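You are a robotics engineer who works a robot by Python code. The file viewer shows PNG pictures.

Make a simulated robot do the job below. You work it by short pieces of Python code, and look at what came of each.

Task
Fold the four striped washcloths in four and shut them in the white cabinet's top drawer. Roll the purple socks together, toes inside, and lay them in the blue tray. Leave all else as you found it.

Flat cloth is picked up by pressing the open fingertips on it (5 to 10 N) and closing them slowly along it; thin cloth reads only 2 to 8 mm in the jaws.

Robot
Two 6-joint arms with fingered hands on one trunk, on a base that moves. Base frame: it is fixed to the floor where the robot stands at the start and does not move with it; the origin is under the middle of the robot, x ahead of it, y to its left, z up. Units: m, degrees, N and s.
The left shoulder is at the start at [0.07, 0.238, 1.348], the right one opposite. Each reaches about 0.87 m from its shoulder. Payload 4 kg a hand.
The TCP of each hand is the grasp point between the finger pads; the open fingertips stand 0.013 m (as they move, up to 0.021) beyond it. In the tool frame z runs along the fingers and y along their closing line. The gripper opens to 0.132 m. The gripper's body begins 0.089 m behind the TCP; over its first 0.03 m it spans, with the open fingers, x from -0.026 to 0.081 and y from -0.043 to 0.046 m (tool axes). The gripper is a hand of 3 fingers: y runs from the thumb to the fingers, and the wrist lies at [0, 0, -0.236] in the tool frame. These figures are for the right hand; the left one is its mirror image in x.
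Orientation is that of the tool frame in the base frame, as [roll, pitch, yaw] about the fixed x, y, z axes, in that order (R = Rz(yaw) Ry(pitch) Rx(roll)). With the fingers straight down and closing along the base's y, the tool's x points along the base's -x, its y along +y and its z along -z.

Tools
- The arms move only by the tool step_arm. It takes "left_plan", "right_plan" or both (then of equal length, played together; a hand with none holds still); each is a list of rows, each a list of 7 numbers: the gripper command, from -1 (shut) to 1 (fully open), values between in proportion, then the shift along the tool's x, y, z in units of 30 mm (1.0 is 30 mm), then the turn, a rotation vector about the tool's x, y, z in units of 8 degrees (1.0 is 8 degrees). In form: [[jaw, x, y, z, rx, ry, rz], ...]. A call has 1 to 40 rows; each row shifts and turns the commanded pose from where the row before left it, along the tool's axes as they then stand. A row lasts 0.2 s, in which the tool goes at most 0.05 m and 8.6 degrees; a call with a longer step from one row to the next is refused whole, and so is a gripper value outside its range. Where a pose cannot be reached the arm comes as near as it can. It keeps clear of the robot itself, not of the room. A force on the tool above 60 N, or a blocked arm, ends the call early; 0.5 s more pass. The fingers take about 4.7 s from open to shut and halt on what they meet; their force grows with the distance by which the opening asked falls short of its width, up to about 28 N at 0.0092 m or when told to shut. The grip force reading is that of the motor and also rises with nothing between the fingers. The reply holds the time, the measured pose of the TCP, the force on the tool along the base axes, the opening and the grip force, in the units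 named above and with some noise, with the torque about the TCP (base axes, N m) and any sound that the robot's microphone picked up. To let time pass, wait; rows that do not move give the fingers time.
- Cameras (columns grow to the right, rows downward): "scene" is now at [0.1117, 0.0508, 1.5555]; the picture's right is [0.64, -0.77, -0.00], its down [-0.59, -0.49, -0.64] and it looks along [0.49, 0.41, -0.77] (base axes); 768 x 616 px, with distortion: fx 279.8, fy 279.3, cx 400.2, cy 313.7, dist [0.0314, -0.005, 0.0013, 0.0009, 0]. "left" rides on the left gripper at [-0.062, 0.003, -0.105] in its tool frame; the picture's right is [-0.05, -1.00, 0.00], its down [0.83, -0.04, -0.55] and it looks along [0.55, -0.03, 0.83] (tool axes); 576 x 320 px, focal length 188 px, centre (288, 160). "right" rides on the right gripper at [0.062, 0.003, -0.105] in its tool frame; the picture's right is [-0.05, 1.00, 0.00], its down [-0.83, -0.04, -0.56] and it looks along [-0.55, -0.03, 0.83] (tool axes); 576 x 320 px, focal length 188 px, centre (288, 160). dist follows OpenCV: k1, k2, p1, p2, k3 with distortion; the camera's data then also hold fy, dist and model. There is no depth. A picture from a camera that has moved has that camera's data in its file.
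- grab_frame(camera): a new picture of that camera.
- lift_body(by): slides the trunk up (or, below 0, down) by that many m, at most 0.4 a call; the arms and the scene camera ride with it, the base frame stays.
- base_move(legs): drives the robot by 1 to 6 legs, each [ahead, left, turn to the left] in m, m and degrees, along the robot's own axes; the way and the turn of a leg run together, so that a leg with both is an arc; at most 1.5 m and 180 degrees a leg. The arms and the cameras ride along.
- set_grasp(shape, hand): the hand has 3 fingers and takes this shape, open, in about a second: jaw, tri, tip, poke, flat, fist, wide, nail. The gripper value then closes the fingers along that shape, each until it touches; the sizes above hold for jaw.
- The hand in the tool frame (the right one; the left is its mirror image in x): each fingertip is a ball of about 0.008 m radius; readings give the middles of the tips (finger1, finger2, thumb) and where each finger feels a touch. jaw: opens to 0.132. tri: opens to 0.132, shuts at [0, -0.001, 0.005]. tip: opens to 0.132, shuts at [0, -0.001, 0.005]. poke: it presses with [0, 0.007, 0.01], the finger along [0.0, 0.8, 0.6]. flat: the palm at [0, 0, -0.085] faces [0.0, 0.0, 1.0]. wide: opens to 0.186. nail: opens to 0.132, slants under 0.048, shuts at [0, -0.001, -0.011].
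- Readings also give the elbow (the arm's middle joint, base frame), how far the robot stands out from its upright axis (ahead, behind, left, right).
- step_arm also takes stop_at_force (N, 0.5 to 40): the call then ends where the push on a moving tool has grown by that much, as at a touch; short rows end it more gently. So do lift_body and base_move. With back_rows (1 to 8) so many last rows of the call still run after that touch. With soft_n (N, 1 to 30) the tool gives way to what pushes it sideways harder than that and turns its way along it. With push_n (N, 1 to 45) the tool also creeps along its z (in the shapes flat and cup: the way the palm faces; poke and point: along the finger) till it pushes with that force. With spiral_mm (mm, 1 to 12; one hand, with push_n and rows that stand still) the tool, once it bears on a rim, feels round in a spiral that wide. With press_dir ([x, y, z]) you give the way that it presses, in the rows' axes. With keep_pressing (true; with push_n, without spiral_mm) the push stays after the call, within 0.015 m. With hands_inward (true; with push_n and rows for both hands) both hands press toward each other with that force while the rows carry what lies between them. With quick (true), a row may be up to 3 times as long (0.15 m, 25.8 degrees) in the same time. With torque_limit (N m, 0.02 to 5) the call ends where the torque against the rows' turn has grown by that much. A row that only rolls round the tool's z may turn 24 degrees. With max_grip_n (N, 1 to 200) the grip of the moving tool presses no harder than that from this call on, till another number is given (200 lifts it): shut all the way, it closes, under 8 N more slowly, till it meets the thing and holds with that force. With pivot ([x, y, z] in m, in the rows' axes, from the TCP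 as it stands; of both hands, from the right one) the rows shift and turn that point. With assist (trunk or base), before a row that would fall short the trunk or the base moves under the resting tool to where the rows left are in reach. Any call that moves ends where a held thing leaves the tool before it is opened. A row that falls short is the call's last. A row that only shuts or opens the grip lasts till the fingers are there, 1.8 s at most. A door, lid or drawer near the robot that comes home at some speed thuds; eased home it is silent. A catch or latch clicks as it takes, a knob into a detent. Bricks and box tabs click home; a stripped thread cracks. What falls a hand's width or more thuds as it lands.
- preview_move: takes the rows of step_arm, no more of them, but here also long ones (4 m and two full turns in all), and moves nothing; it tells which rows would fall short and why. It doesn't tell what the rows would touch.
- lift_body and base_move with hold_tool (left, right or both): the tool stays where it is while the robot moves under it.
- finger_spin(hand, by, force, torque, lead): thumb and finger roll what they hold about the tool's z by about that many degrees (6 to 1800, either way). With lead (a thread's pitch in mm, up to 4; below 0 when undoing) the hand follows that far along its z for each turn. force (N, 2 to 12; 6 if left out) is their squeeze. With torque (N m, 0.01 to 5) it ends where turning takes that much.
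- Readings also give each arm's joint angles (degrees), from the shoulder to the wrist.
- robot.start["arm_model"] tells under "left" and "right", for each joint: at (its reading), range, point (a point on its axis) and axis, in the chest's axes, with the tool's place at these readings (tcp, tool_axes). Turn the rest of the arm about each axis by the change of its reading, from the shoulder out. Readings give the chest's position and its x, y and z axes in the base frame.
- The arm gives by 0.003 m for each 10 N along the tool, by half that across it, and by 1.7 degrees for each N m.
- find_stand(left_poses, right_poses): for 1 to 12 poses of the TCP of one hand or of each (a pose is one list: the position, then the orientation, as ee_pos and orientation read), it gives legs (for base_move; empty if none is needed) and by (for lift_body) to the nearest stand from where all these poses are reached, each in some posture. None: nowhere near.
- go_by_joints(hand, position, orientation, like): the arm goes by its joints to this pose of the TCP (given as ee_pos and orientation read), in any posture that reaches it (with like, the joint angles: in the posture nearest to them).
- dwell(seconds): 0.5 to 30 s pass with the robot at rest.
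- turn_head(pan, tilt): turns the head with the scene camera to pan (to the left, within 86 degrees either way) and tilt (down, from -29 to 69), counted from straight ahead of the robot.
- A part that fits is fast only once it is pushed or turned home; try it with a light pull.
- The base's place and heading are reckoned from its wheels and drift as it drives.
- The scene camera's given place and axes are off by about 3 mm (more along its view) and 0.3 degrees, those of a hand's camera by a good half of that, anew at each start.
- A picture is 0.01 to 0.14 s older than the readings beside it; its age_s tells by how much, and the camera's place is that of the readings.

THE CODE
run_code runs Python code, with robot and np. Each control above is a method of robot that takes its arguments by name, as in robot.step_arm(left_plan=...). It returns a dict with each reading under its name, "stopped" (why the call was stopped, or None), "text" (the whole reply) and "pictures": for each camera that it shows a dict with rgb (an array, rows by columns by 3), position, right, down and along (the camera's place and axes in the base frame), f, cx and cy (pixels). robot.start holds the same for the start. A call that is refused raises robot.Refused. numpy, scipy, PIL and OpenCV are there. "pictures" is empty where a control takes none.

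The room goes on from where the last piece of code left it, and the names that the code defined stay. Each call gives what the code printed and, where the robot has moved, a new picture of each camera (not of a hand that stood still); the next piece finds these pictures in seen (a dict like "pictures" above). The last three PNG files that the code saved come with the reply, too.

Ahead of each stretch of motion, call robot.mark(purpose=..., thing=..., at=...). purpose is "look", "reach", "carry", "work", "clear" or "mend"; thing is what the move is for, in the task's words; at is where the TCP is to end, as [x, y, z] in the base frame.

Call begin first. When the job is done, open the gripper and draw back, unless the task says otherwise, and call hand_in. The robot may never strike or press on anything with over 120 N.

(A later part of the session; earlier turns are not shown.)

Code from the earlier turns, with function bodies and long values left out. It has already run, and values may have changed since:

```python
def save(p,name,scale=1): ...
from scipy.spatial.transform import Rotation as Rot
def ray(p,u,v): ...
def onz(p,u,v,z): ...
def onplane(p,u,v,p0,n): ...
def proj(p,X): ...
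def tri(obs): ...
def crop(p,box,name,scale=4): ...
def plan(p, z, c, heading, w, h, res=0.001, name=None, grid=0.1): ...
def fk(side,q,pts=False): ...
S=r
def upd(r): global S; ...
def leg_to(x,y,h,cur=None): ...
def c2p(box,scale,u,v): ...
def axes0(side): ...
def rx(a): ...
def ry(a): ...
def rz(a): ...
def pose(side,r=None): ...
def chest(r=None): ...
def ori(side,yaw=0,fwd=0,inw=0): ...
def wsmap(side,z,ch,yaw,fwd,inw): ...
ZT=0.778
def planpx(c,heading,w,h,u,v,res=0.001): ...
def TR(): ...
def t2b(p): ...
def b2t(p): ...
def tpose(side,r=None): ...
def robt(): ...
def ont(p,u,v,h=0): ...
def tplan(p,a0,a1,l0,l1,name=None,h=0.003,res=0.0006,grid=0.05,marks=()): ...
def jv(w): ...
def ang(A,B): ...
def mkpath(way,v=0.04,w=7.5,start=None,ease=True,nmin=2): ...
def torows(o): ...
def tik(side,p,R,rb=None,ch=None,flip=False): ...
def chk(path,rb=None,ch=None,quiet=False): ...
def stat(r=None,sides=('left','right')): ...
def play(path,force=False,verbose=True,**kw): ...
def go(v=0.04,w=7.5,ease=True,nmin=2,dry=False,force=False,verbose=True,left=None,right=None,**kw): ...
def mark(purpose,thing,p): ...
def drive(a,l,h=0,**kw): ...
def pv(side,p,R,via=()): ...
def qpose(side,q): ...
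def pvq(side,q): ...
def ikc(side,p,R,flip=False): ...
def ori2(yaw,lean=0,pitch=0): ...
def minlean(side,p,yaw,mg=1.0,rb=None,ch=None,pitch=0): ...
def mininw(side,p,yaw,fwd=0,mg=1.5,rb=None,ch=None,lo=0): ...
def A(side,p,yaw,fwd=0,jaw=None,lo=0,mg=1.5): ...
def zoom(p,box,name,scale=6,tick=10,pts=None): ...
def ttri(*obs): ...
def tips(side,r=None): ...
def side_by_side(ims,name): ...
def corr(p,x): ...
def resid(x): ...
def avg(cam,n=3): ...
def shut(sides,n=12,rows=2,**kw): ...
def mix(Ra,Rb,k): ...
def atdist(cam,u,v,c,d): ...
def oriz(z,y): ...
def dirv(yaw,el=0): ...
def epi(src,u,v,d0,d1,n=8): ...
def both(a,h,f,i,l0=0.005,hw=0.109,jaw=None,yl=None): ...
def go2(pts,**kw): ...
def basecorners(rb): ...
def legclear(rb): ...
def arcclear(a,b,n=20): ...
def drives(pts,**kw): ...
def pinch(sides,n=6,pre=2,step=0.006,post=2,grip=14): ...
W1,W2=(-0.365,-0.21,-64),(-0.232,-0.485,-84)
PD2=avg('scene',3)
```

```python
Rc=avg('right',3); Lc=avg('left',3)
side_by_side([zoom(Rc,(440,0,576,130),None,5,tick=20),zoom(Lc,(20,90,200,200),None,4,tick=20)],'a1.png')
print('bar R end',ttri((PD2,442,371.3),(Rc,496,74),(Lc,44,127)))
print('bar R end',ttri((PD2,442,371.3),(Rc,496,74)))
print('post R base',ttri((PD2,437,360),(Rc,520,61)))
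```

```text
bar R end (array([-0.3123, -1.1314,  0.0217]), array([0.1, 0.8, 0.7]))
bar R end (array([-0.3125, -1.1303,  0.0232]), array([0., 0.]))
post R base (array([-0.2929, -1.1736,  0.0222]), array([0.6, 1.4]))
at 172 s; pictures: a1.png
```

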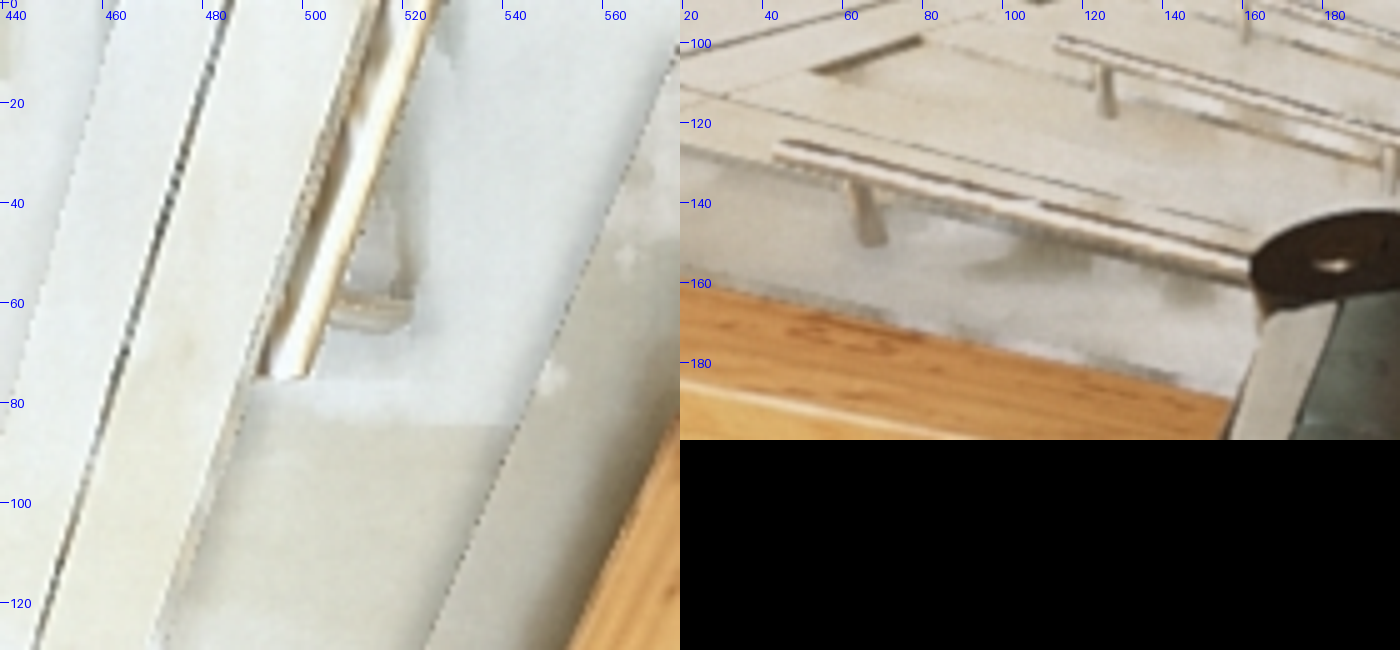

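```python
BL=ont(PD2,385.5,365,0.022); BR=ont(PD2,442,371.3,0.022); print(BL,BR,np.degrees(np.arctan2(*(BL-BR)[[1,0]])))
print('counter top edge',ont(PD2,335,343,0.13),ont(PD2,539,360.5,0.13))
def onl(p,u,v,l): return b2t(onplane(p,u,v,t2b((0,l,0)),TR()[:,1]))
print('counter lower edge',onl(PD2,420,355.5,-1.145),'drawer sides',onl(PD2,351,362,-1.165),onl(PD2,480,375,-1.165))
for ch in (1.40,1.36,1.33):
    for yw in (-90,-80,-72):
        R=oriz(dirv(yw,-10),(0,0,1))
        print(ch,yw,[round(tik('right',(-0.255,l,0.022),R,None,ch)[1],1) for l in (-1.14,-1.05,-0.95,-0.88,-0.82)])
```

```text
[-0.1156 -1.135   0.022 ] [-0.3125 -1.131   0.022 ] -1.1529492721929757
counter top edge [ 0.0462 -1.1344  0.13  ] [-0.597  -1.1374  0.13  ]
counter lower edge [-0.2326 -1.145   0.0854] drawer sides [ 0.0208 -1.165  -0.0287] [-0.4558 -1.165  -0.0349]
1.4 -90 [np.float64(-52.2), np.float64(-13.6), np.float64(-10.3), np.float64(-12.5), np.float64(-15.7)]
1.4 -80 [np.float64(-42.8), np.float64(-15.0), np.float64(-9.7), np.float64(-8.4), np.float64(-9.4)]
1.4 -72 [np.float64(-39.7), np.float64(-7.0), np.float64(-6.7), np.float64(-7.1), np.float64(-7.7)]
1.36 -90 [np.float64(-19.7), np.float64(-9.6), np.float64(-13.4), np.float64(-15.6), np.float64(-16.9)]
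1.36 -80 [np.float64(-11.0), np.float64(-12.9), np.float64(-9.3), np.float64(-11.4), np.float64(-12.6)]
1.36 -72 [np.float64(-7.5), np.float64(-2.5), np.float64(-5.6), np.float64(-7.5), np.float64(-8.8)]
1.33 -90 [np.float64(-6.8), np.float64(-11.6), np.float64(-16.1), np.float64(-18.7), np.float64(-20.3)]
1.33 -80 [np.float64(-12.7), np.float64(-8.9), np.float64(-11.6), np.float64(-14.0), np.float64(-15.5)]
1.33 -72 [np.float64(-0.7), np.float64(-3.8), np.float64(-7.4), np.float64(-9.7), np.float64(-11.2)]
at 172 s; pictures: none, as the robot has not moved
```

```python
W=(-0.165,-0.55,-83)
Rh=oriz(dirv(-72,-8),(0,0,1))
print(arcclear(robt(),W),[[round(tik('right',(-0.258,l,0.022),Rh,np.array(W),ch)[1],1) for l in (-1.14,-1.05,-0.95,-0.88,-0.80)] for ch in (1.40,1.37)])
assert arcclear(robt(),W)>0.03
drives([W]); upd(robot.lift_body(by=-0.06))
H=np.array([-0.256,-1.132,0.022])
r=go(right=[((-0.30,-0.98,0.045),mix(tpose('right')[1],Rh,0.75),0.045),(H-0.06*Rh[:,2],Rh,0.045)],v=0.035)
Rc=avg('right',3); PD2=avg('scene',3)
bar=[BL,BR,H]
side_by_side([zoom(Rc,(170,0,410,260),None,3,tick=20,pts=bar),zoom(PD2,(350,340,500,460),None,5,tick=20,pts=bar)],'a1.png')
```

```text
0.0 [[np.float64(-1.4), np.float64(-0.1), np.float64(-1.9), np.float64(-4.0), np.float64(-7.0)], [np.float64(3.9), np.float64(4.4), np.float64(1.8), np.float64(-0.9), np.float64(-4.3)]]
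Traceback (most recent call last):
  File "code75", line 5, in <module>
    assert arcclear(robt(),W)>0.03
           ^^^^^^^^^^^^^^^^^^^^^^^
AssertionError
at 172 s; pictures: none, as the robot has not moved
```

```python
res=[]
for a in np.arange(-0.26,-0.1,0.02):
  for l in np.arange(-0.62,-0.46,0.02):
    for h in (-90,-86,-82,-78,-74,-70):
      W=np.array([a,l,h]); c=arcclear(robt(),W,8)
      if c<0.03: continue
      for yw in (-74,-68):
        R=oriz(dirv(yw,-8),(0,0,1))
        m=min(tik('right',(-0.258,ll,0.022),R,W,1.38)[1] for ll in (-1.14,-1.0,-0.9,-0.81))
        res.append((round(m,1),round(a,2),round(l,2),h,yw,c))
res.sort(reverse=True)
for x in res[:8]: print(x)
print([x for x in res if x[4]==-74][:5])
```

```text
(np.float64(-2.5), np.float64(-0.2), np.float64(-0.6), -90, -68, np.float64(0.031))
(np.float64(-2.7), np.float64(-0.2), np.float64(-0.62), -90, -68, np.float64(0.034))
(np.float64(-2.9), np.float64(-0.2), np.float64(-0.58), -86, -68, np.float64(0.033))
(np.float64(-3.5), np.float64(-0.2), np.float64(-0.54), -82, -68, np.float64(0.03))
(np.float64(-3.9), np.float64(-0.22), np.float64(-0.52), -82, -68, np.float64(0.046))
(np.float64(-4.0), np.float64(-0.18), np.float64(-0.62), -86, -68, np.float64(0.031))
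(np.float64(-4.1), np.float64(-0.2), np.float64(-0.6), -86, -68, np.float64(0.037))
(np.float64(-4.5), np.float64(-0.2), np.float64(-0.56), -82, -68, np.float64(0.037))
[(np.float64(-6.4), np.float64(-0.2), np.float64(-0.62), -86, -74, np.float64(0.039)), (np.float64(-6.7), np.float64(-0.2), np.float64(-0.6), -86, -74, np.float64(0.037)), (np.float64(-6.8), np.float64(-0.2), np.float64(-0.6), -90, -74, np.float64(0.031)), (np.float64(-6.9), np.float64(-0.2), np.float64(-0.62), -82, -74, np.float64(0.044)), (np.float64(-7.0), np.float64(-0.18), np.float64(-0.6), -82, -74, np.float64(0.034))]
at 172 s; pictures: none, as the robot has not moved
```

```python
for ch in (1.39,1.36):
    for yw in (-66,-60,-55,-50):
        R=oriz(dirv(yw,-8),(0,0,1))
        print(ch,yw,[float(round(tik('right',(-0.26,l,0.022),R,None,ch)[1],1)) for l in (-1.14,-1.05,-0.95,-0.88,-0.81)])
```

```text
1.39 -66 [-37.0, 1.6, -0.6, -2.0, -3.2]
1.39 -60 [-39.7, 3.9, 1.9, 0.6, -0.5]
1.39 -55 [-43.7, 5.7, 4.0, 2.8, 1.6]
1.39 -50 [-49.2, 7.4, 5.9, 4.8, 3.7]
1.36 -66 [-12.0, 0.8, -1.8, -3.4, -4.8]
1.36 -60 [-14.9, 3.3, 1.1, -0.5, -1.8]
1.36 -55 [-19.1, 5.3, 3.4, 2.0, 0.7]
1.36 -50 [-24.8, 7.2, 5.5, 4.3, 3.0]
at 172 s; pictures: none, as the robot has not moved
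```

```python
W=(-0.205,-0.545,-84)
Rh=oriz(dirv(-59,-8),(0,0,1))
print(arcclear(robt(),W),[[float(round(tik('right',(-0.26,l,0.022),Rh,np.array(W),ch)[1],1)) for l in (-1.14,-1.05,-0.95,-0.88,-0.81)] for ch in (1.385,)])
assert arcclear(robt(),W)>0.028
drives([W]); upd(robot.lift_body(by=-0.055))
H=np.array([-0.258,-1.132,0.022])
r=go(right=[((-0.33,-1.0,0.045),mix(tpose('right')[1],Rh,0.75),0.045),(H-0.06*Rh[:,2],Rh,0.045)],v=0.035)
Rc=avg('right',3); PD2=avg('scene',3)
bar=[BL,BR,H]
side_by_side([zoom(Rc,(170,0,410,260),None,3,tick=20,pts=bar),zoom(PD2,(350,340,500,460),None,5,tick=20,pts=bar)],'a1.png')
```

```text
0.031 [[7.1, 5.7, 4.1, 3.0, 2.0]]
robot at [ -0.2071  -0.5473 -84.    ] None
right rows 12 min margin 8.9 at row 12 [  -2.   -0.    0.   53.  138.  -38. -149.] end q [  -2.   -0.    0.   53.  138.  -38. -149.] max joint step 26 min elbow h 0.29
right err mm [ 0.3  0.1 -0.3] deg 0.1
right p [-0.2883 -1.081   0.0301] F [-0.8 -0.3 -1.2] w 0.0451 grip 0.1 tip h [ 0.0513  0.0521 -0.01  ]
t 178.3 chest 1.386 stopped None ["right joints allow a turn about the tool's z of: [320.0, -20.0]"]
at 178 s; pictures: scene, right, left, a1.png
```

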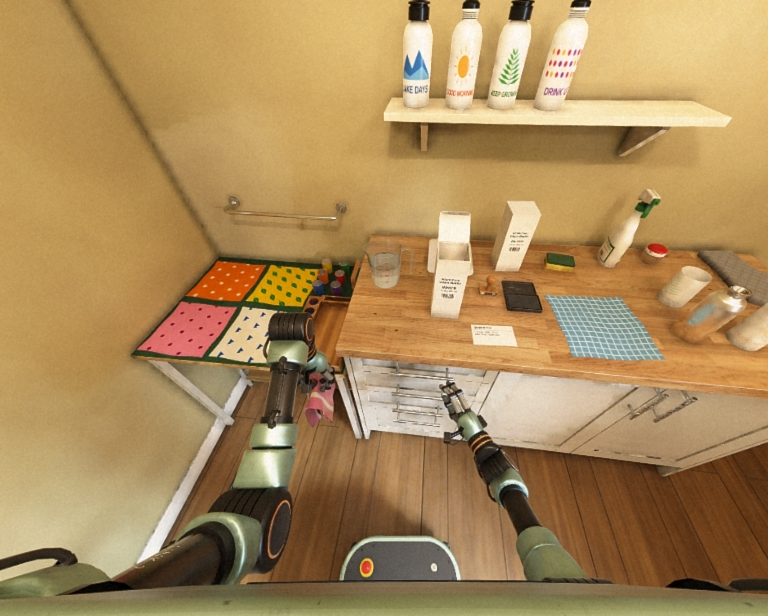

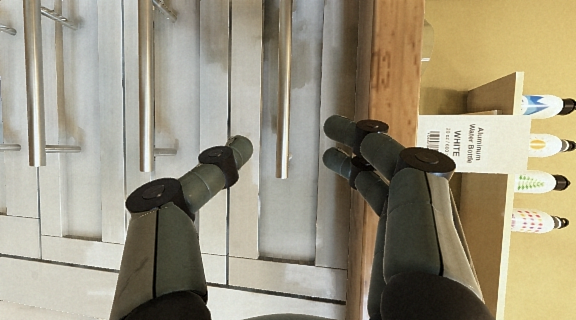

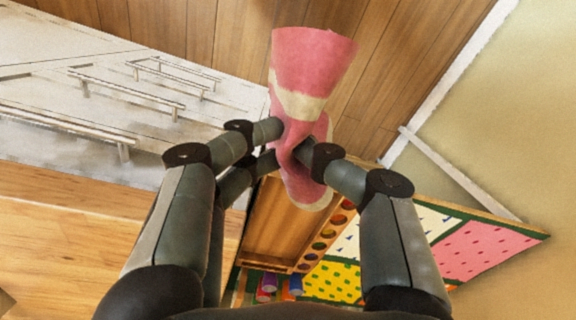

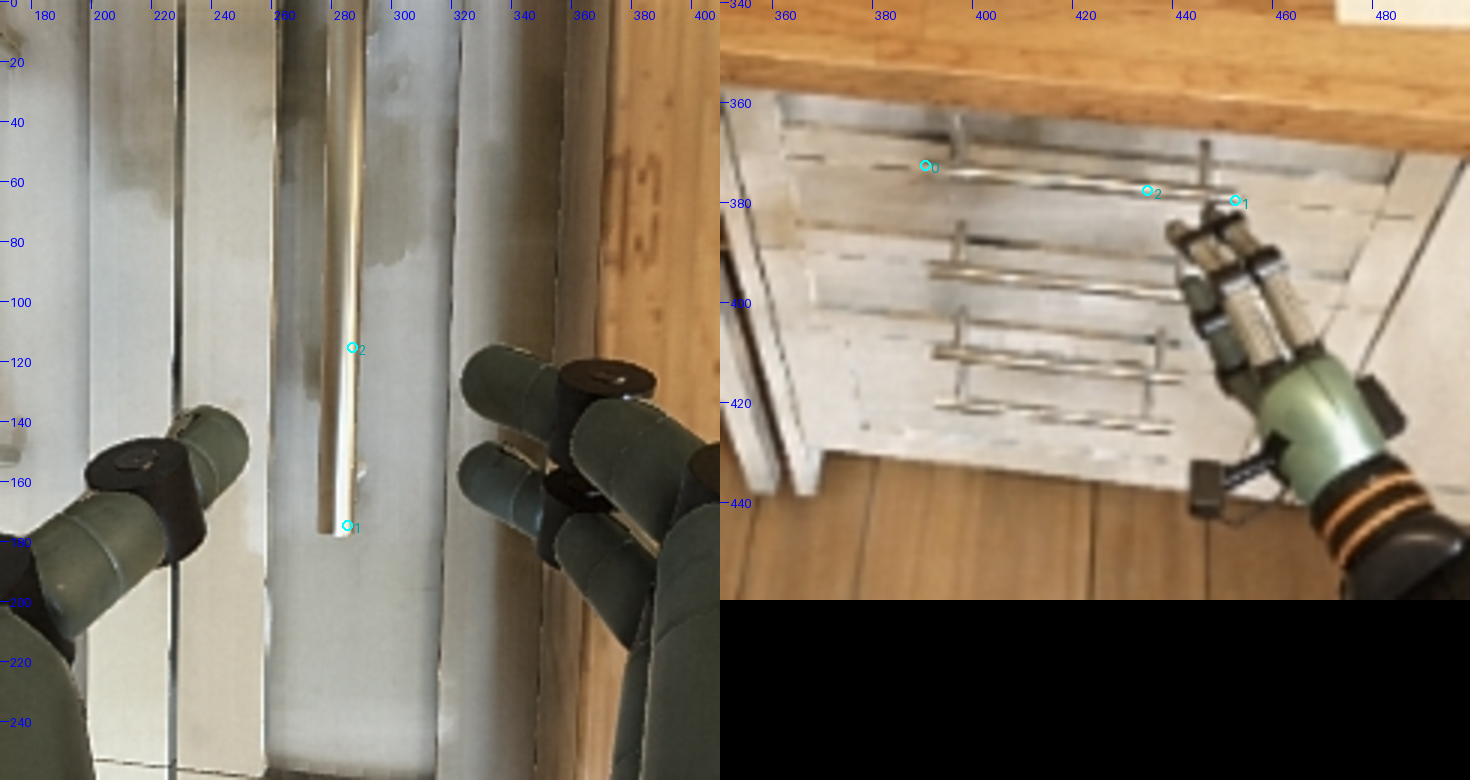

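```python
mark('reach','white cabinet top drawer',(-0.254,-1.142,0.02))
G=np.array([-0.254,-1.142,0.0195])
r=go(right=[(G,Rh,0.034)],v=0.012,stop_at_force=8)
assert not r['stopped']
r=shut(('right',),n=28,rows=2); print(r['right_fingertips'])
N=np.array([0.015,1,0]); N/=np.linalg.norm(N)
go(right=[(G+0.33*N,Rh,0)],v=0.015,dry=True)
```

```text
right rows 8 min margin 1.9 at row 8 [  18.   -3.    0.   22.  146.  -45. -161.] end q [  18.   -3.    0.   22.  146.  -45. -161.] max joint step 6 min elbow h 0.29
right err mm [0.2 0.5 0.4] deg 0.2
right p [-0.2538 -1.1415  0.0199] F [-0.6 -0.4 -1.3] w 0.035 grip 0.0 tip h [ 0.0361  0.0364 -0.0137]
t 182.4 chest 1.385 stopped None ["right joints allow a turn about the tool's z of: [330.0, -10.0]"]
right p [-0.2537 -1.1445  0.0187] F [ 1.3 -9.9 -3.4] w 0.0014 grip 28.1 tip h [0.0162 0.008  0.0013]
t 184.7 chest 1.385 stopped None ['left_mean force: [-0.69, 0.25, -0.02]', 'right_mean force: [2.51, -0.02, -1.47]', 'right_touch: [[0.0136, 0.0035, 0.0016], -, [-0.0002, -0.007, -0.0049]]', "right joints allow a turn about the tool's z of: [330.0, -10.0]"]
[[0.0128, 0.0063, 0.0061], [-0.0115, -0.0027, -0.0004], [-0.0002, -0.009, 0.0032]]
right rows 25 min margin 0.5 at row 25 [ -36.   -9.    0.   68.  143.  -52. -167.] end q [ -36.   -9.    0.   68.  143.  -52. -167.] max joint step 7 min elbow h 0.29
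at 185 s; pictures: scene, right
```

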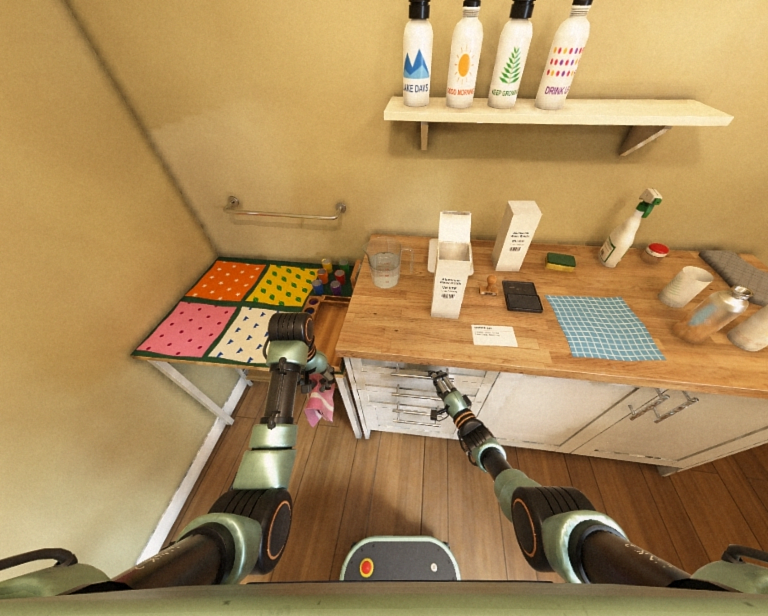

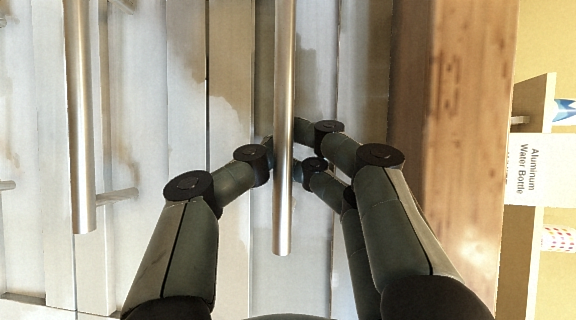

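```python
mark('work','white cabinet top drawer',G+0.32*N)
p0=tpose('right')[0]
r=go(right=[(p0+0.14*N,None,0)],v=0.014,soft_n=8)
```

```text
right rows 13 min margin 3.1 at row 1 [  17.   -3.    0.   23.  146.  -45. -161.] end q [ -12.   -6.    0.   59.  140.  -40. -156.] max joint step 6 min elbow h 0.29
right err mm [-1.9  2.5 -0.2] deg 0.4
right p [-0.2535 -1.002   0.0185] F [-0.5 -3.6 -1.4] w 0.0 grip 27.8 tip h [0.0072 0.0066 0.0057]
t 187.7 chest 1.385 stopped None ['right_touch: [-, -, [0.0009, -0.0092, -0.0182]]', "right joints allow a turn about the tool's z of: [320.0, -10.0]"]
at 188 s; pictures: scene, right
```

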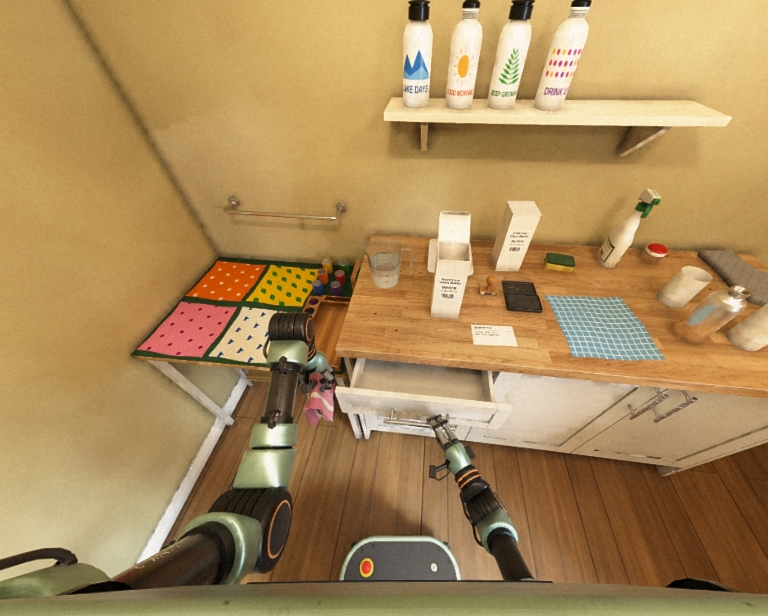

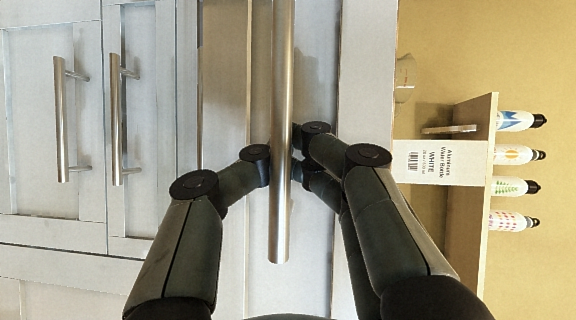

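```python
pl,Rl=tpose('left'); print(pl)
p0=tpose('right')[0]; N=np.array([0.0,1,0])
r=go(right=[(p0+0.11*N,None,0)],left=[(pl+np.array([0.04,0.0,0.02]),None,0)],v=0.014)
p0=tpose('right')[0]
r=go(right=[(p0+0.075*N,None,0)],v=0.005,ease=False,stop_at_force=12)
PD2=avg('scene',3); zoom(PD2,(290,330,550,540),'a1.png',4.5,tick=20)
```

```text
[ 0.061  -1.0147  0.1373]
left rows 10 min margin 4.7 at row 10 [  17.    4.    0.   93.    4. -110.  -81.] end q [  17.    4.    0.   93.    4. -110.  -81.] max joint step 1 min elbow h 0.31
right rows 10 min margin 2.1 at row 10 [ -27.   -7.    0.   67.  141.  -46. -162.] end q [ -27.   -7.    0.   67.  141.  -46. -162.] max joint step 2 min elbow h 0.29
left err mm [-0.3 -0.1 -0.2] deg 0.0
right err mm [ 0.5 -1.3  0.2] deg 0.1
left p [ 0.1006 -1.0148  0.1571] F [ 0.3  0.4 -0.1] w 0.0106 grip 14.3 tip h [0.1459 0.1447 0.1457]
right p [-0.2529 -0.8933  0.0187] F [-0.3 -3.6 -1.8] w 0.0 grip 28.1 tip h [0.0075 0.0082 0.0059]
t 190.2 chest 1.385 stopped None ['right_touch: [-, -, [0.0015, -0.0095, -0.0174]]', "left joints allow a turn about the tool's z of: [90.0, -250.0]", "right joints allow a turn about the tool's z of: [330.0, -10.0]"]
right rows 15 min margin 1.1 at row 15 [ -35.   -8.    0.   68.  143.  -52. -167.] end q [ -35.   -8.    0.   68.  143.  -52. -167.] max joint step 1 min elbow h 0.31
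right err mm [0.1 1.3 0.3] deg 0.1
right p [-0.2528 -0.817   0.019 ] F [ 0.5 -4.4 -3.7] w 0.0 grip 28.0 tip h [0.0078 0.0085 0.0062]
t 193.8 chest 1.385 stopped None ['right_touch: [-, -, [0.0009, -0.0097, -0.0171]]', "right joints allow a turn about the tool's z of: [340.0, 0.0]"]
at 194 s; pictures: scene, right, left, a1.png
```

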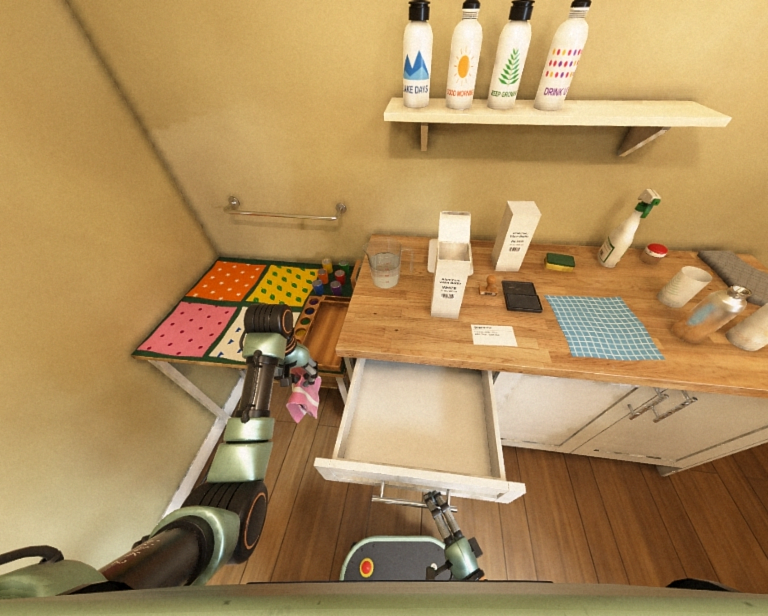

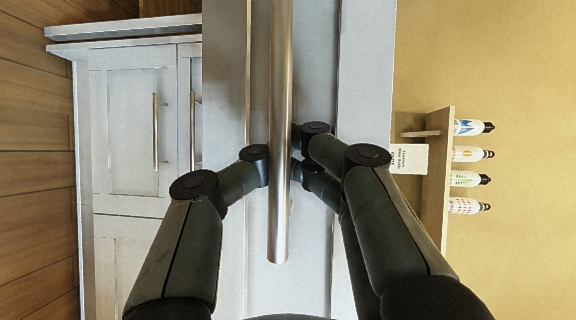

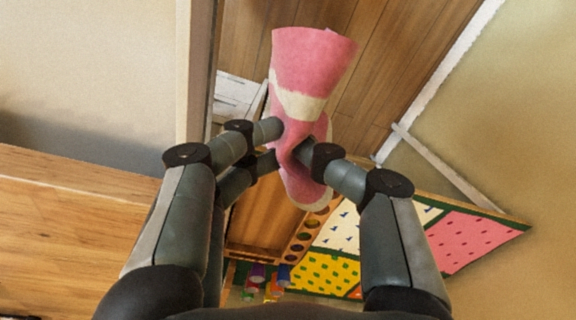

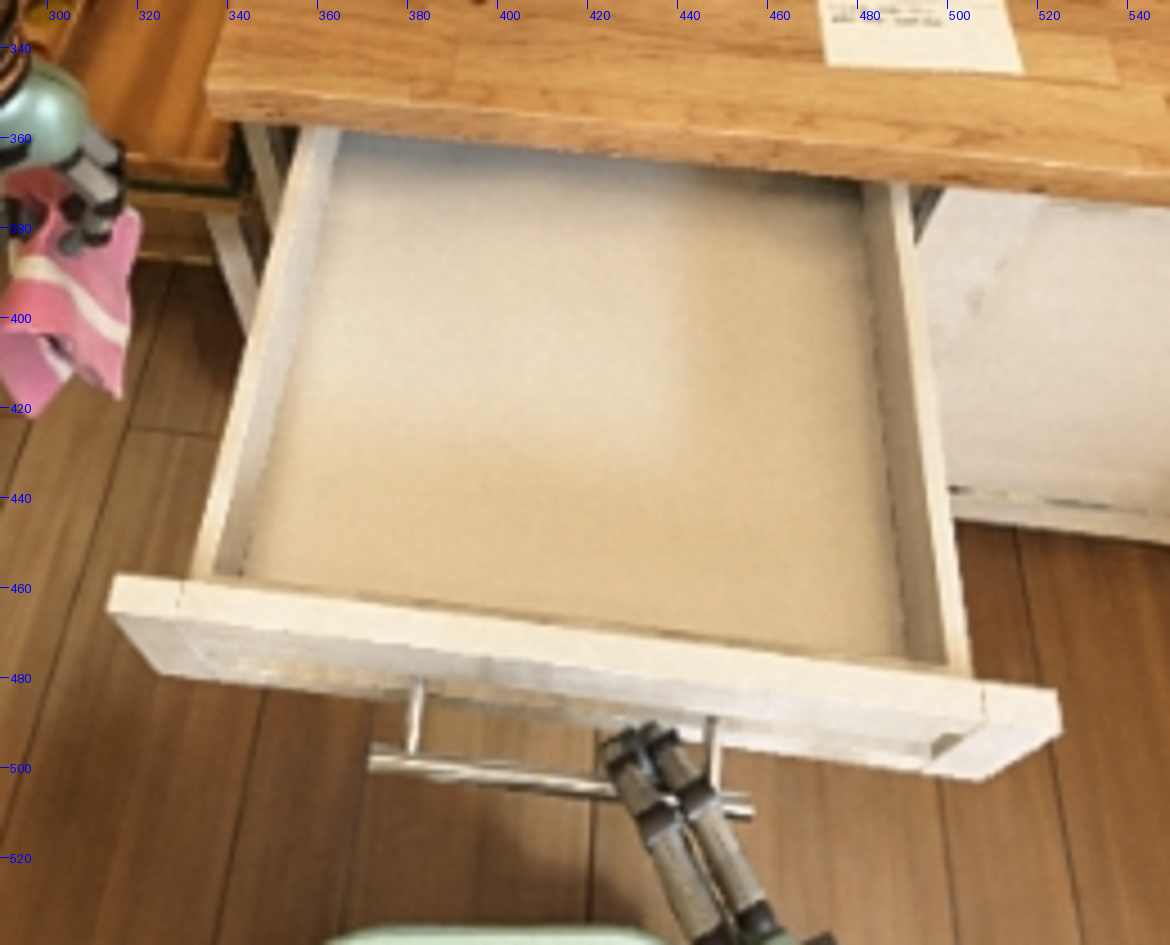

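```python
Lc=avg('left',3)
def planeof(p,uv1,uv2):
    o,d1=ray(p,*uv1); _,d2=ray(p,*uv2); n=np.cross(d1,d2); return o,n/np.linalg.norm(n)
def online(pl,p,u,v): return b2t(onplane(p,u,v,*pl))
zoom(Lc,(130,0,260,180),'a1.png',5,tick=10)
pl=planeof(Lc,(190,2),(186,140))
print('left wall inner top',online(pl,PD2,357.5,364),online(pl,PD2,337,455))
print('front top corners',[ont(PD2,315,457.5,h) for h in (0.075,0.085)],[ont(PD2,524,483,h) for h in (0.075,0.085)])
mark('clear','white cabinet top drawer',(-0.42,-0.76,0.17))
p0,R0=tpose('right')
r=go(right=[(p0,R0,0.035),(p0-0.05*R0[:,2],R0,0.04),((-0.37,-0.75,0.12),mix(R0,rz(np.radians(-84))@ori('right',0,15,25),0.5),0.045),((-0.42,-0.80,0.17),rz(np.radians(-84))@ori('right',0,15,25),0.05)],v=0.03,dry=True)
```

```text
left wall inner top [-0.0084 -1.1422  0.043 ] [-0.0112 -0.8758  0.0377]
front top corners [array([ 0.0316, -0.8558,  0.075 ]), array([ 0.0286, -0.8534,  0.085 ])] [array([-0.4604, -0.8562,  0.075 ]), array([-0.4568, -0.8538,  0.085 ])]
right rows 19 min margin -50.0 at row 19 None end q None max joint step 41 min elbow h 0.33
at 194 s; pictures: a1.png
```

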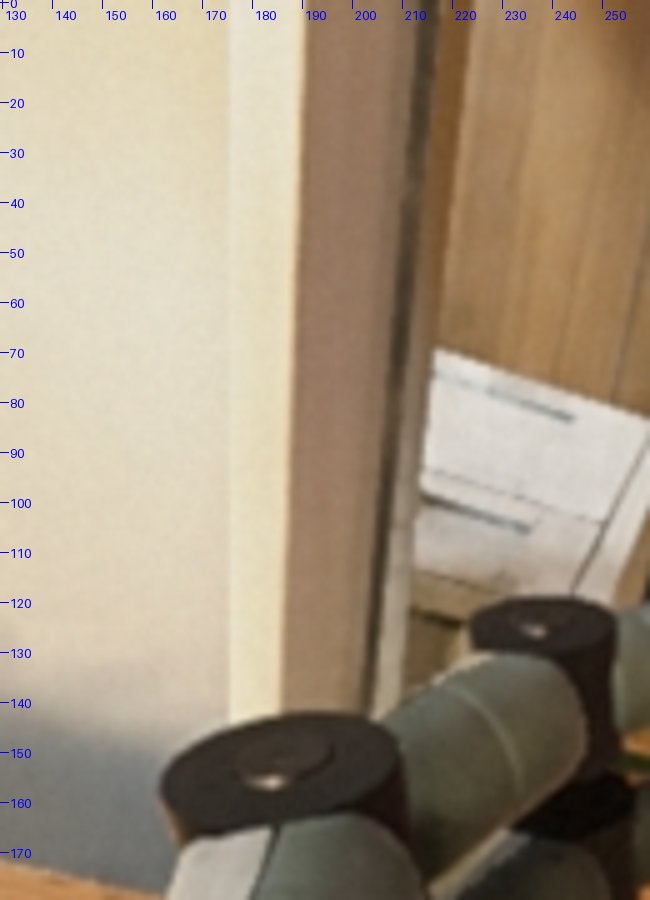

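```python
pl=planeof(Lc,(175.5,2),(175.5,140))
print('left wall inner top',online(pl,PD2,357.5,364),online(pl,PD2,337,455))
def jway(side,pa,Ra,pb,Rb,n=4,jaw=None):
    qa=tik(side,pa,Ra)[0]; qb=tik(side,pb,Rb)[0]
    def fk2(q):
        p,R=fk(side,q); rb=robt(); C=rz(np.radians(rb[2])); return np.array([rb[0],rb[1],S['chest position'][2]-ZT])+C@p,C@R
    return [(*fk2(qa+(qb-qa)*k/n),jaw) for k in range(1,n)]+[(np.array(pb,float),Rb,jaw)]
def rp(x,y,h):
    rb=robt(); return np.r_[rb[:2],0]+rz(np.radians(rb[2]))@np.array([x,y,h])
def ro(side,yaw,f,i): return rz(np.radians(robt()[2]))@ori(side,yaw,f,i)
p1=p0-0.05*R0[:,2]; p2=p1+np.array([-0.04,0,0.12]); R2=R0@Rot.from_rotvec([np.radians(20),0,0]).as_matrix()
print(R2[:,2],tik('right',p1,R0)[:2],tik('right',p2,R2)[:2])
pe,Re=rp(0.33,-0.2,0.19),ro('right',0,20,25); print(tik('right',pe,Re)[:2])
ws=[(p0,R0,0.035),(p1,R0,0.04),(p2,R2,0.045)]+jway('right',p2,R2,pe,Re,jaw=0.05)
for w in ws: print(w[0])
path=go(right=ws,v=0.03,dry=True)
```

```text
left wall inner top [-0.0128 -1.1312  0.0616] [-0.0152 -0.8715  0.055 ]
[ 0.4551 -0.7604 -0.4633] (array([ -41.0482,   -5.8046,    0.    ,   69.5791,  145.8328,  -55.8592, -168.1764]), np.float64(3.495367166184584)) (array([ -67.9208,   -5.6279,    0.    ,  123.0174,   96.2766,  -25.4594, -113.9881]), np.float64(-1.9207888188742857))
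(array([-29.2583,  31.987 ,   0.    , 135.9427,  44.3725, -73.8685,  17.601 ]), np.float64(8.057309486635916))
[-0.2528 -0.817   0.019 ]
[-0.2782 -0.7744  0.0256]
[-0.3182 -0.7744  0.1456]
[-0.2802 -0.8085  0.1776]
[-0.2733 -0.8243  0.1863]
[-0.305  -0.8492  0.1821]
[-0.3717 -0.8961  0.19  ]
right rows 24 min margin -1.6 at row 13 [ -68.   -3.    0.  124.   94.  -26. -109.] end q [-29.  32.   0. 136.  44. -74.  18.] max joint step 17 min elbow h 0.33
at 194 s; pictures: none, as the robot has not moved
```

```python
p2=p1+np.array([-0.04,-0.018,0.11])
ws=[(p0,R0,0.035),(p1,R0,0.04),(p2,R2,0.045)]+jway('right',p2,R2,pe,Re,jaw=0.05)
for w in ws: print(w[0])
r=go(right=ws,v=0.03)
```

```text
[-0.2528 -0.817   0.019 ]
[-0.2782 -0.7744  0.0256]
[-0.3182 -0.7924  0.1356]
[-0.2838 -0.8239  0.1692]
[-0.2783 -0.8374  0.181 ]
[-0.3087 -0.8575  0.1806]
[-0.3717 -0.8961  0.19  ]
right rows 23 min margin 1.1 at row 1 [ -35.   -8.    0.   68.  143.  -52. -167.] end q [-29.  32.   0. 136.  44. -74.  18.] max joint step 23 min elbow h 0.33
right err mm [1.4 0.4 0.4] deg 0.4
right p [-0.3703 -0.8957  0.1904] F [0.  0.1 0. ] w 0.049 grip 0.0 tip h [0.1934 0.1849 0.1675]
t 201.5 chest 1.386 stopped None ["right joints allow a turn about the tool's z of: [150.0, -190.0]"]
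at 202 s; pictures: scene, right
```

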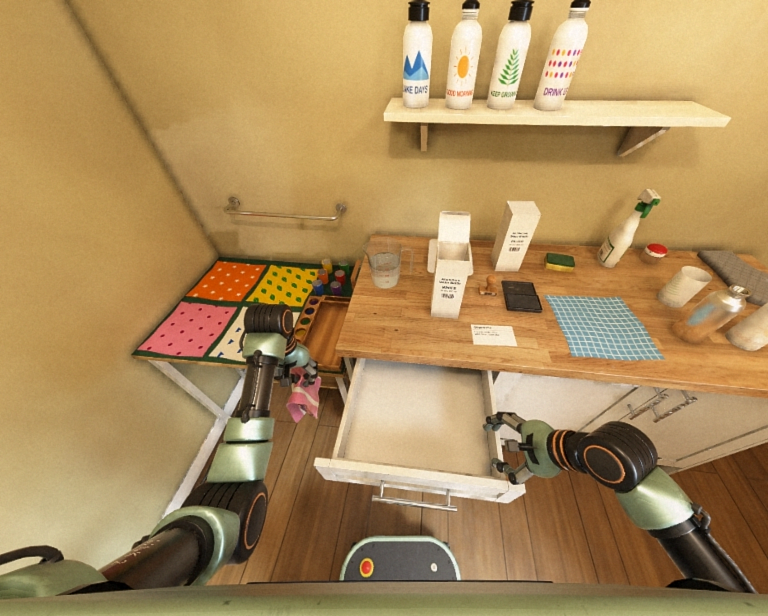

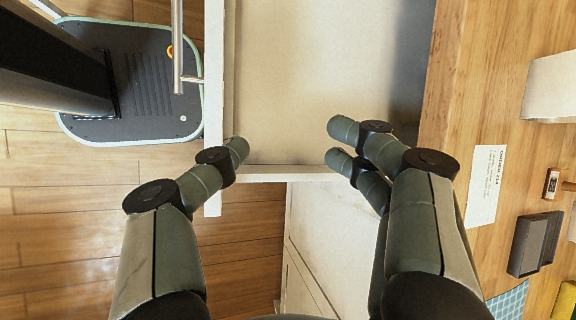

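```python
def ona(p,u,v,a): return b2t(onplane(p,u,v,t2b((a,0,0)),TR()[:,0]))
print('left wall foot',ona(PD2,343,456,-0.015),ona(PD2,358,400,-0.014))
print('right wall top',ont(PD2,500,475,0.058),ont(PD2,487,370,0.058))
print('right wall foot',ona(PD2,490,472,-0.414),ona(PD2,481,380,-0.414))
Rc=avg('right',2)
print('front inner top',ont(Rc,224,100,0.08),'floor/front',[ont(Rc,235,100,h) for h in (-0.01,-0.02,-0.03)],'counter edge',ont(Rc,433,100,0.13),ont(Rc,420,100,0.087))
print('right wall',ont(Rc,300,173,0.058),ona(Rc,300,164,-0.414))
```

```text
left wall foot [-0.015  -0.8892 -0.0187] [-0.014  -1.0694 -0.0601]
right wall top [-0.4133 -0.8703  0.058 ] [-0.413  -1.1556  0.058 ]
right wall foot [-0.414  -0.897  -0.0322] [-0.414  -1.1682 -0.0274]
front inner top [-0.3263 -0.8546  0.08  ] floor/front [array([-0.3097, -0.8705, -0.01  ]), array([-0.308, -0.871, -0.02 ]), array([-0.3063, -0.8715, -0.03  ])] counter edge [-0.3068 -1.1067  0.13  ] [-0.2961 -1.1397  0.087 ]
right wall [-0.414 -0.96   0.058] [-0.414  -0.9958 -0.0302]
at 202 s; pictures: none, as the robot has not moved
```

```python
HF=-0.03
RD=rz(np.radians(-90))
def od(yaw,f,i,side='left'): return RD@ori(side,yaw,f,i)
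WD=np.array([-0.44,-0.62,-90])
for p,i in [((-0.345,-1.05,0.2),30),((-0.345,-1.05,0.1),30),((-0.28,-1.065,0.06),35),((-0.21,-1.08,0.005),45)]:
    print(p,tik('left',p,od(-90,0,i),WD)[:2])
mark('carry','pink striped washcloth',(-0.345,-1.045,0.11))
r=go(left=[(rp(0.46,0.22,0.215),ro('left',-88,0,18)),(rp(0.42,0.10,0.22),ro('left',-90,0,30))],v=0.025)
drives([WD])
PD2=avg('scene',2); zoom(PD2,(240,360,480,560),'a1.png',4.5,tick=20); stat()
```

```text
(-0.345, -1.05, 0.2) (array([   6.2862,   -5.4492,    0.    ,  109.4516,   26.865 , -112.9913,  -78.1529]), np.float64(2.008735775158385))
(-0.345, -1.05, 0.1) (array([  2.7387,  -4.1202,   0.    ,  95.1595,  26.0939, -97.0094, -86.3611]), np.float64(5.179811772062649))
(-0.28, -1.065, 0.06) (array([  6.014 ,   8.5896,   0.    ,  81.4091,  43.5503, -88.7011, -92.4713]), np.float64(17.889595920316516))
(-0.21, -1.08, 0.005) (array([  17.9847,   16.6969,    0.    ,   46.3557,   61.6433,  -81.5812, -115.562 ]), np.float64(26.35571691763645))
left rows 11 min margin -1.9 at row 4 [  14.   12.    0.  106.   31. -117.  -75.] end q [   6.   -5.    0.  114.   29. -116.  -76.] max joint step 9 min elbow h 0.29
left rows 11 min margin -1.9 at row 4 [  14.   12.    0.  106.   31. -117.  -75.] end q [   6.   -5.    0.  114.   29. -116.  -76.] max joint step 9 min elbow h 0.29
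Traceback (most recent call last):
  File "code86", line 9, in <module>
    r=go(left=[(rp(0.46,0.22,0.215),ro('left',-88,0,18)),(rp(0.42,0.10,0.22),ro('left',-90,0,30))],v=0.025)
  File "code14", line 83, in go
    return play(path,force=force,verbose=verbose,**kw)
  File "code14", line 68, in play
    chk(path); raise RuntimeError('path not feasible')
               ^^^^^^^^^^^^^^^^^^^^^^^^^^^^^^^^^^^^^^^
RuntimeError: path not feasible
at 202 s; pictures: none, as the robot has not moved
```

```python
r=go(left=[(rp(0.46,0.22,0.215),ro('left',-88,8,18)),(rp(0.42,0.10,0.22),ro('left',-90,8,30))],v=0.025)
drives([WD])
PD2=avg('scene',2); zoom(PD2,(240,360,480,560),'a1.png',4.5,tick=20); stat()
```

```text
left rows 11 min margin 2.3 at row 3 [  12.   10.    0.  108.   23. -113.  -77.] end q [   1.   -5.    0.  119.   26. -110.  -81.] max joint step 9 min elbow h 0.29
left err mm [-0.  -0.5  0.5] deg 0.2
left p [-0.0639 -0.9548  0.2205] F [ 2.1 -1.5  0.5] w 0.0104 grip 14.2 tip h [0.2132 0.216  0.2068]
t 204.3 chest 1.385 stopped None ["left joints allow a turn about the tool's z of: [90.0, -250.0]"]
robot at [ -0.4329  -0.6214 -89.9   ] None
left p [-0.3367 -1.0421  0.2204] F [ 1.8 -1.6  0.3] w 0.0104 grip 14.3 tip h [0.2131 0.2159 0.2067]
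right p [-0.636  -0.9518  0.19  ] F [-0.1  0.3  0. ] w 0.049 grip 0.2 tip h [0.193  0.1845 0.1671]
t 206.7 chest 1.385 stopped None []
at 207 s; pictures: scene, right, left, a1.png
```

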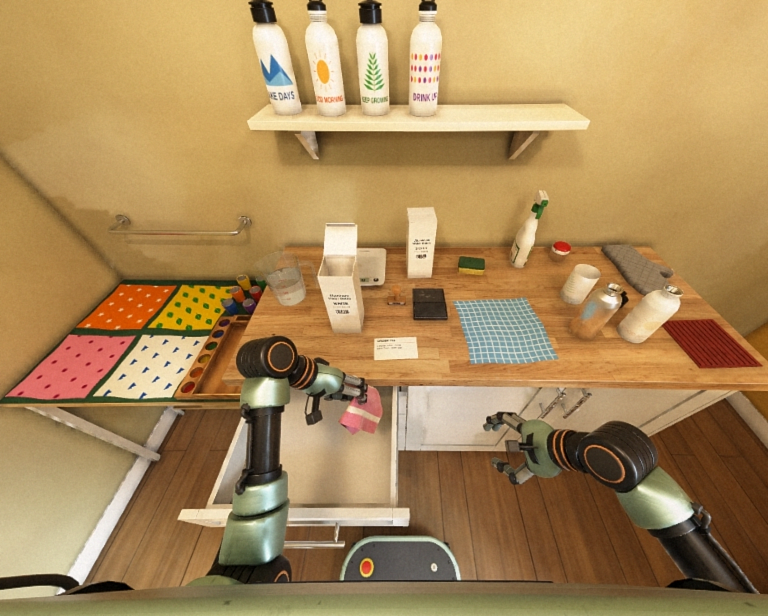

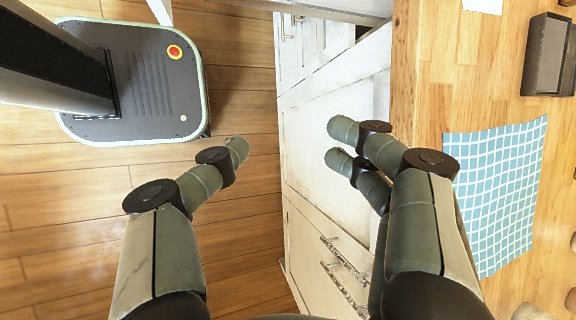

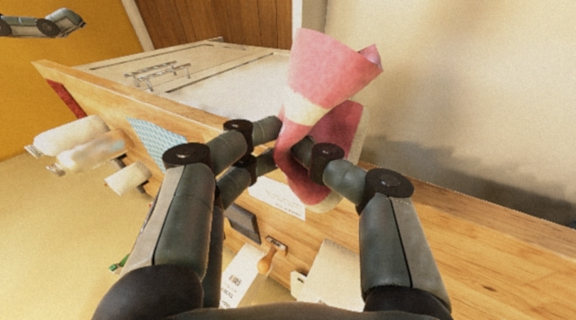

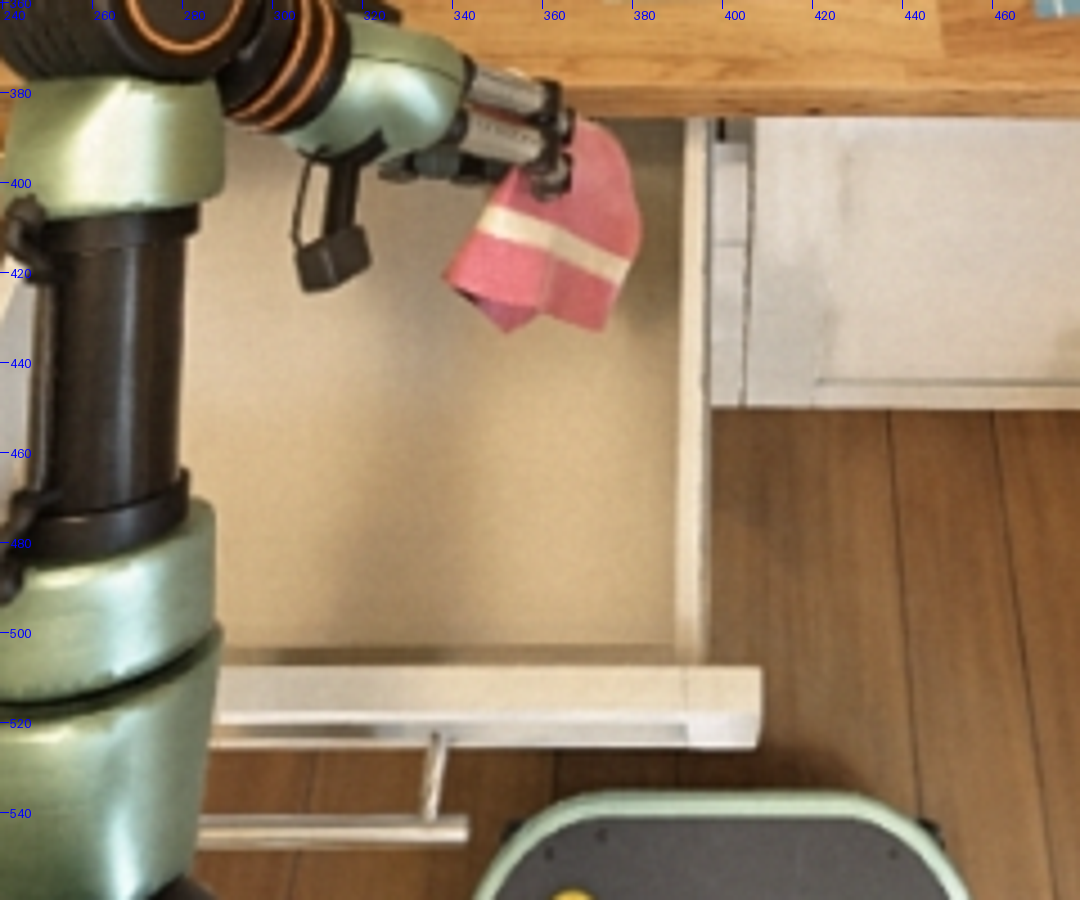

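```python
print('wall',ont(PD2,390,500,0.058),'corners',ont(PD2,373,433,0.115),ont(PD2,352,433,0.115),ont(PD2,381,410,0.115))
mark('carry','pink striped washcloth',(-0.215,-1.075,0.01))
r=go(left=[((-0.348,-1.04,0.13),od(-90,2,30)),((-0.345,-1.042,0.095),od(-90,0,30)),((-0.305,-1.05,0.072),od(-90,0,34)),((-0.255,-1.065,0.05),od(-90,0,42))],v=[0.025,0.015,0.015,0.015])
PD2=avg('scene',2); Lc=avg('left',2); side_by_side([zoom(PD2,(280,380,410,480),None,6,tick=20),zoom(Lc,(150,0,420,220),None,2.7,tick=20)],'a1.png')
```

```text
wall [-0.4133 -0.8698  0.058 ] corners [-0.37   -0.9958  0.115 ] [-0.319  -0.9958  0.115 ] [-0.3866 -1.0528  0.115 ]
left rows 15 min margin 1.8 at row 3 [  -0.   -8.    0.  110.   23. -104.  -85.] end q [  7.  13.   0.  73.  55. -86. -99.] max joint step 5 min elbow h 0.29
left err mm [2.4 0.2 0.2] deg 0.2
left p [-0.2526 -1.0648  0.0502] F [ 2.  -2.1 -0.1] w 0.0104 grip 14.0 tip h [0.0465 0.0465 0.0352]
t 210.6 chest 1.385 stopped None ["left joints allow a turn about the tool's z of: [70.0, -270.0]"]
at 211 s; pictures: scene, left, a1.png
```

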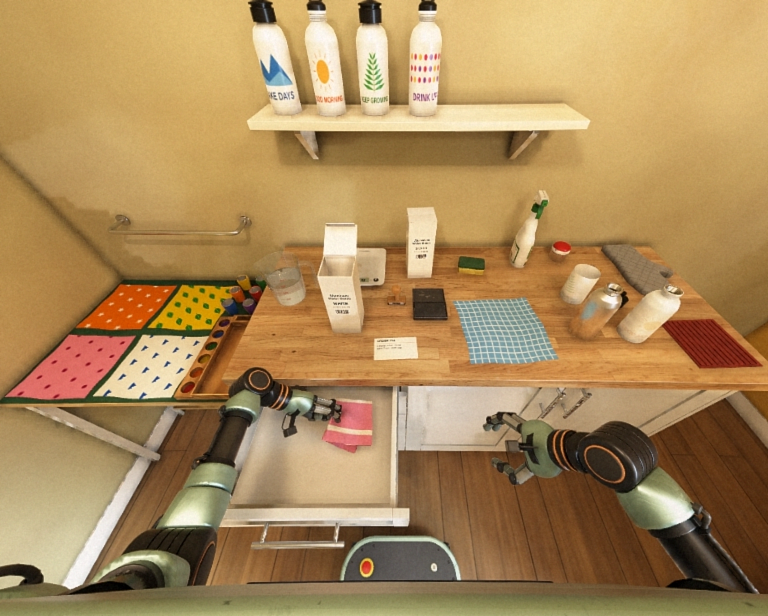

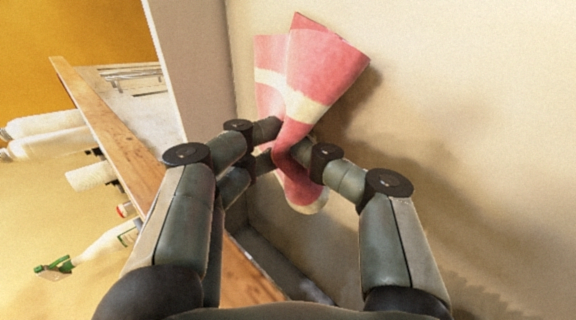

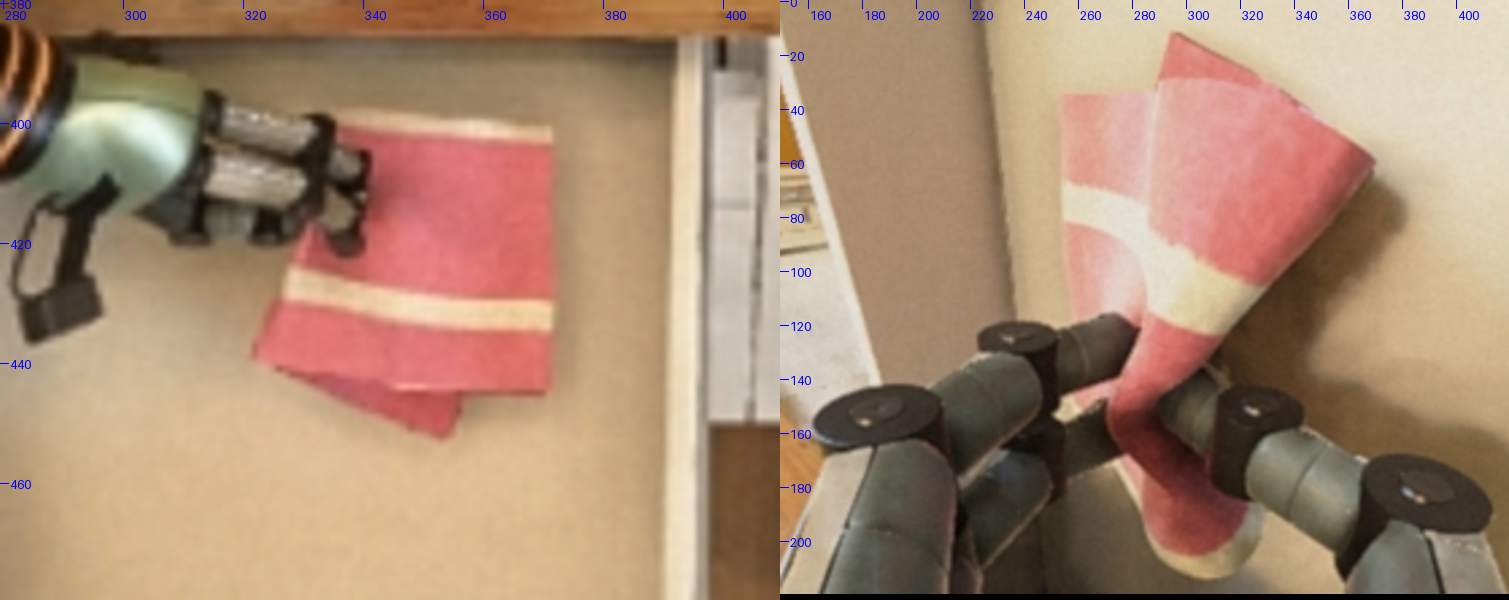

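```python
r=go(left=[((-0.222,-1.072,0.03),od(-90,0,46)),((-0.205,-1.076,0.008),od(-90,0,50))],v=0.012)
PD2=avg('scene',2); Lc=avg('left',2); side_by_side([zoom(PD2,(270,380,400,480),None,6,tick=20),zoom(Lc,(150,0,420,220),None,2.7,tick=20)],'a1.png')
```

```text
left rows 8 min margin 20.8 at row 8 [  20.   17.    0.   41.   67.  -83. -120.] end q [  20.   17.    0.   41.   67.  -83. -120.] max joint step 6 min elbow h 0.30
left err mm [-0.5  0.9 -0.8] deg 0.3
left p [-0.2055 -1.0751  0.0072] F [ 2.4 -2.7  0. ] w 0.0104 grip 14.0 tip h [ 0.0054  0.0041 -0.0085]
t 212.6 chest 1.385 stopped None ["left joints allow a turn about the tool's z of: [50.0, -290.0]"]
at 213 s; pictures: scene, left, a1.png
```

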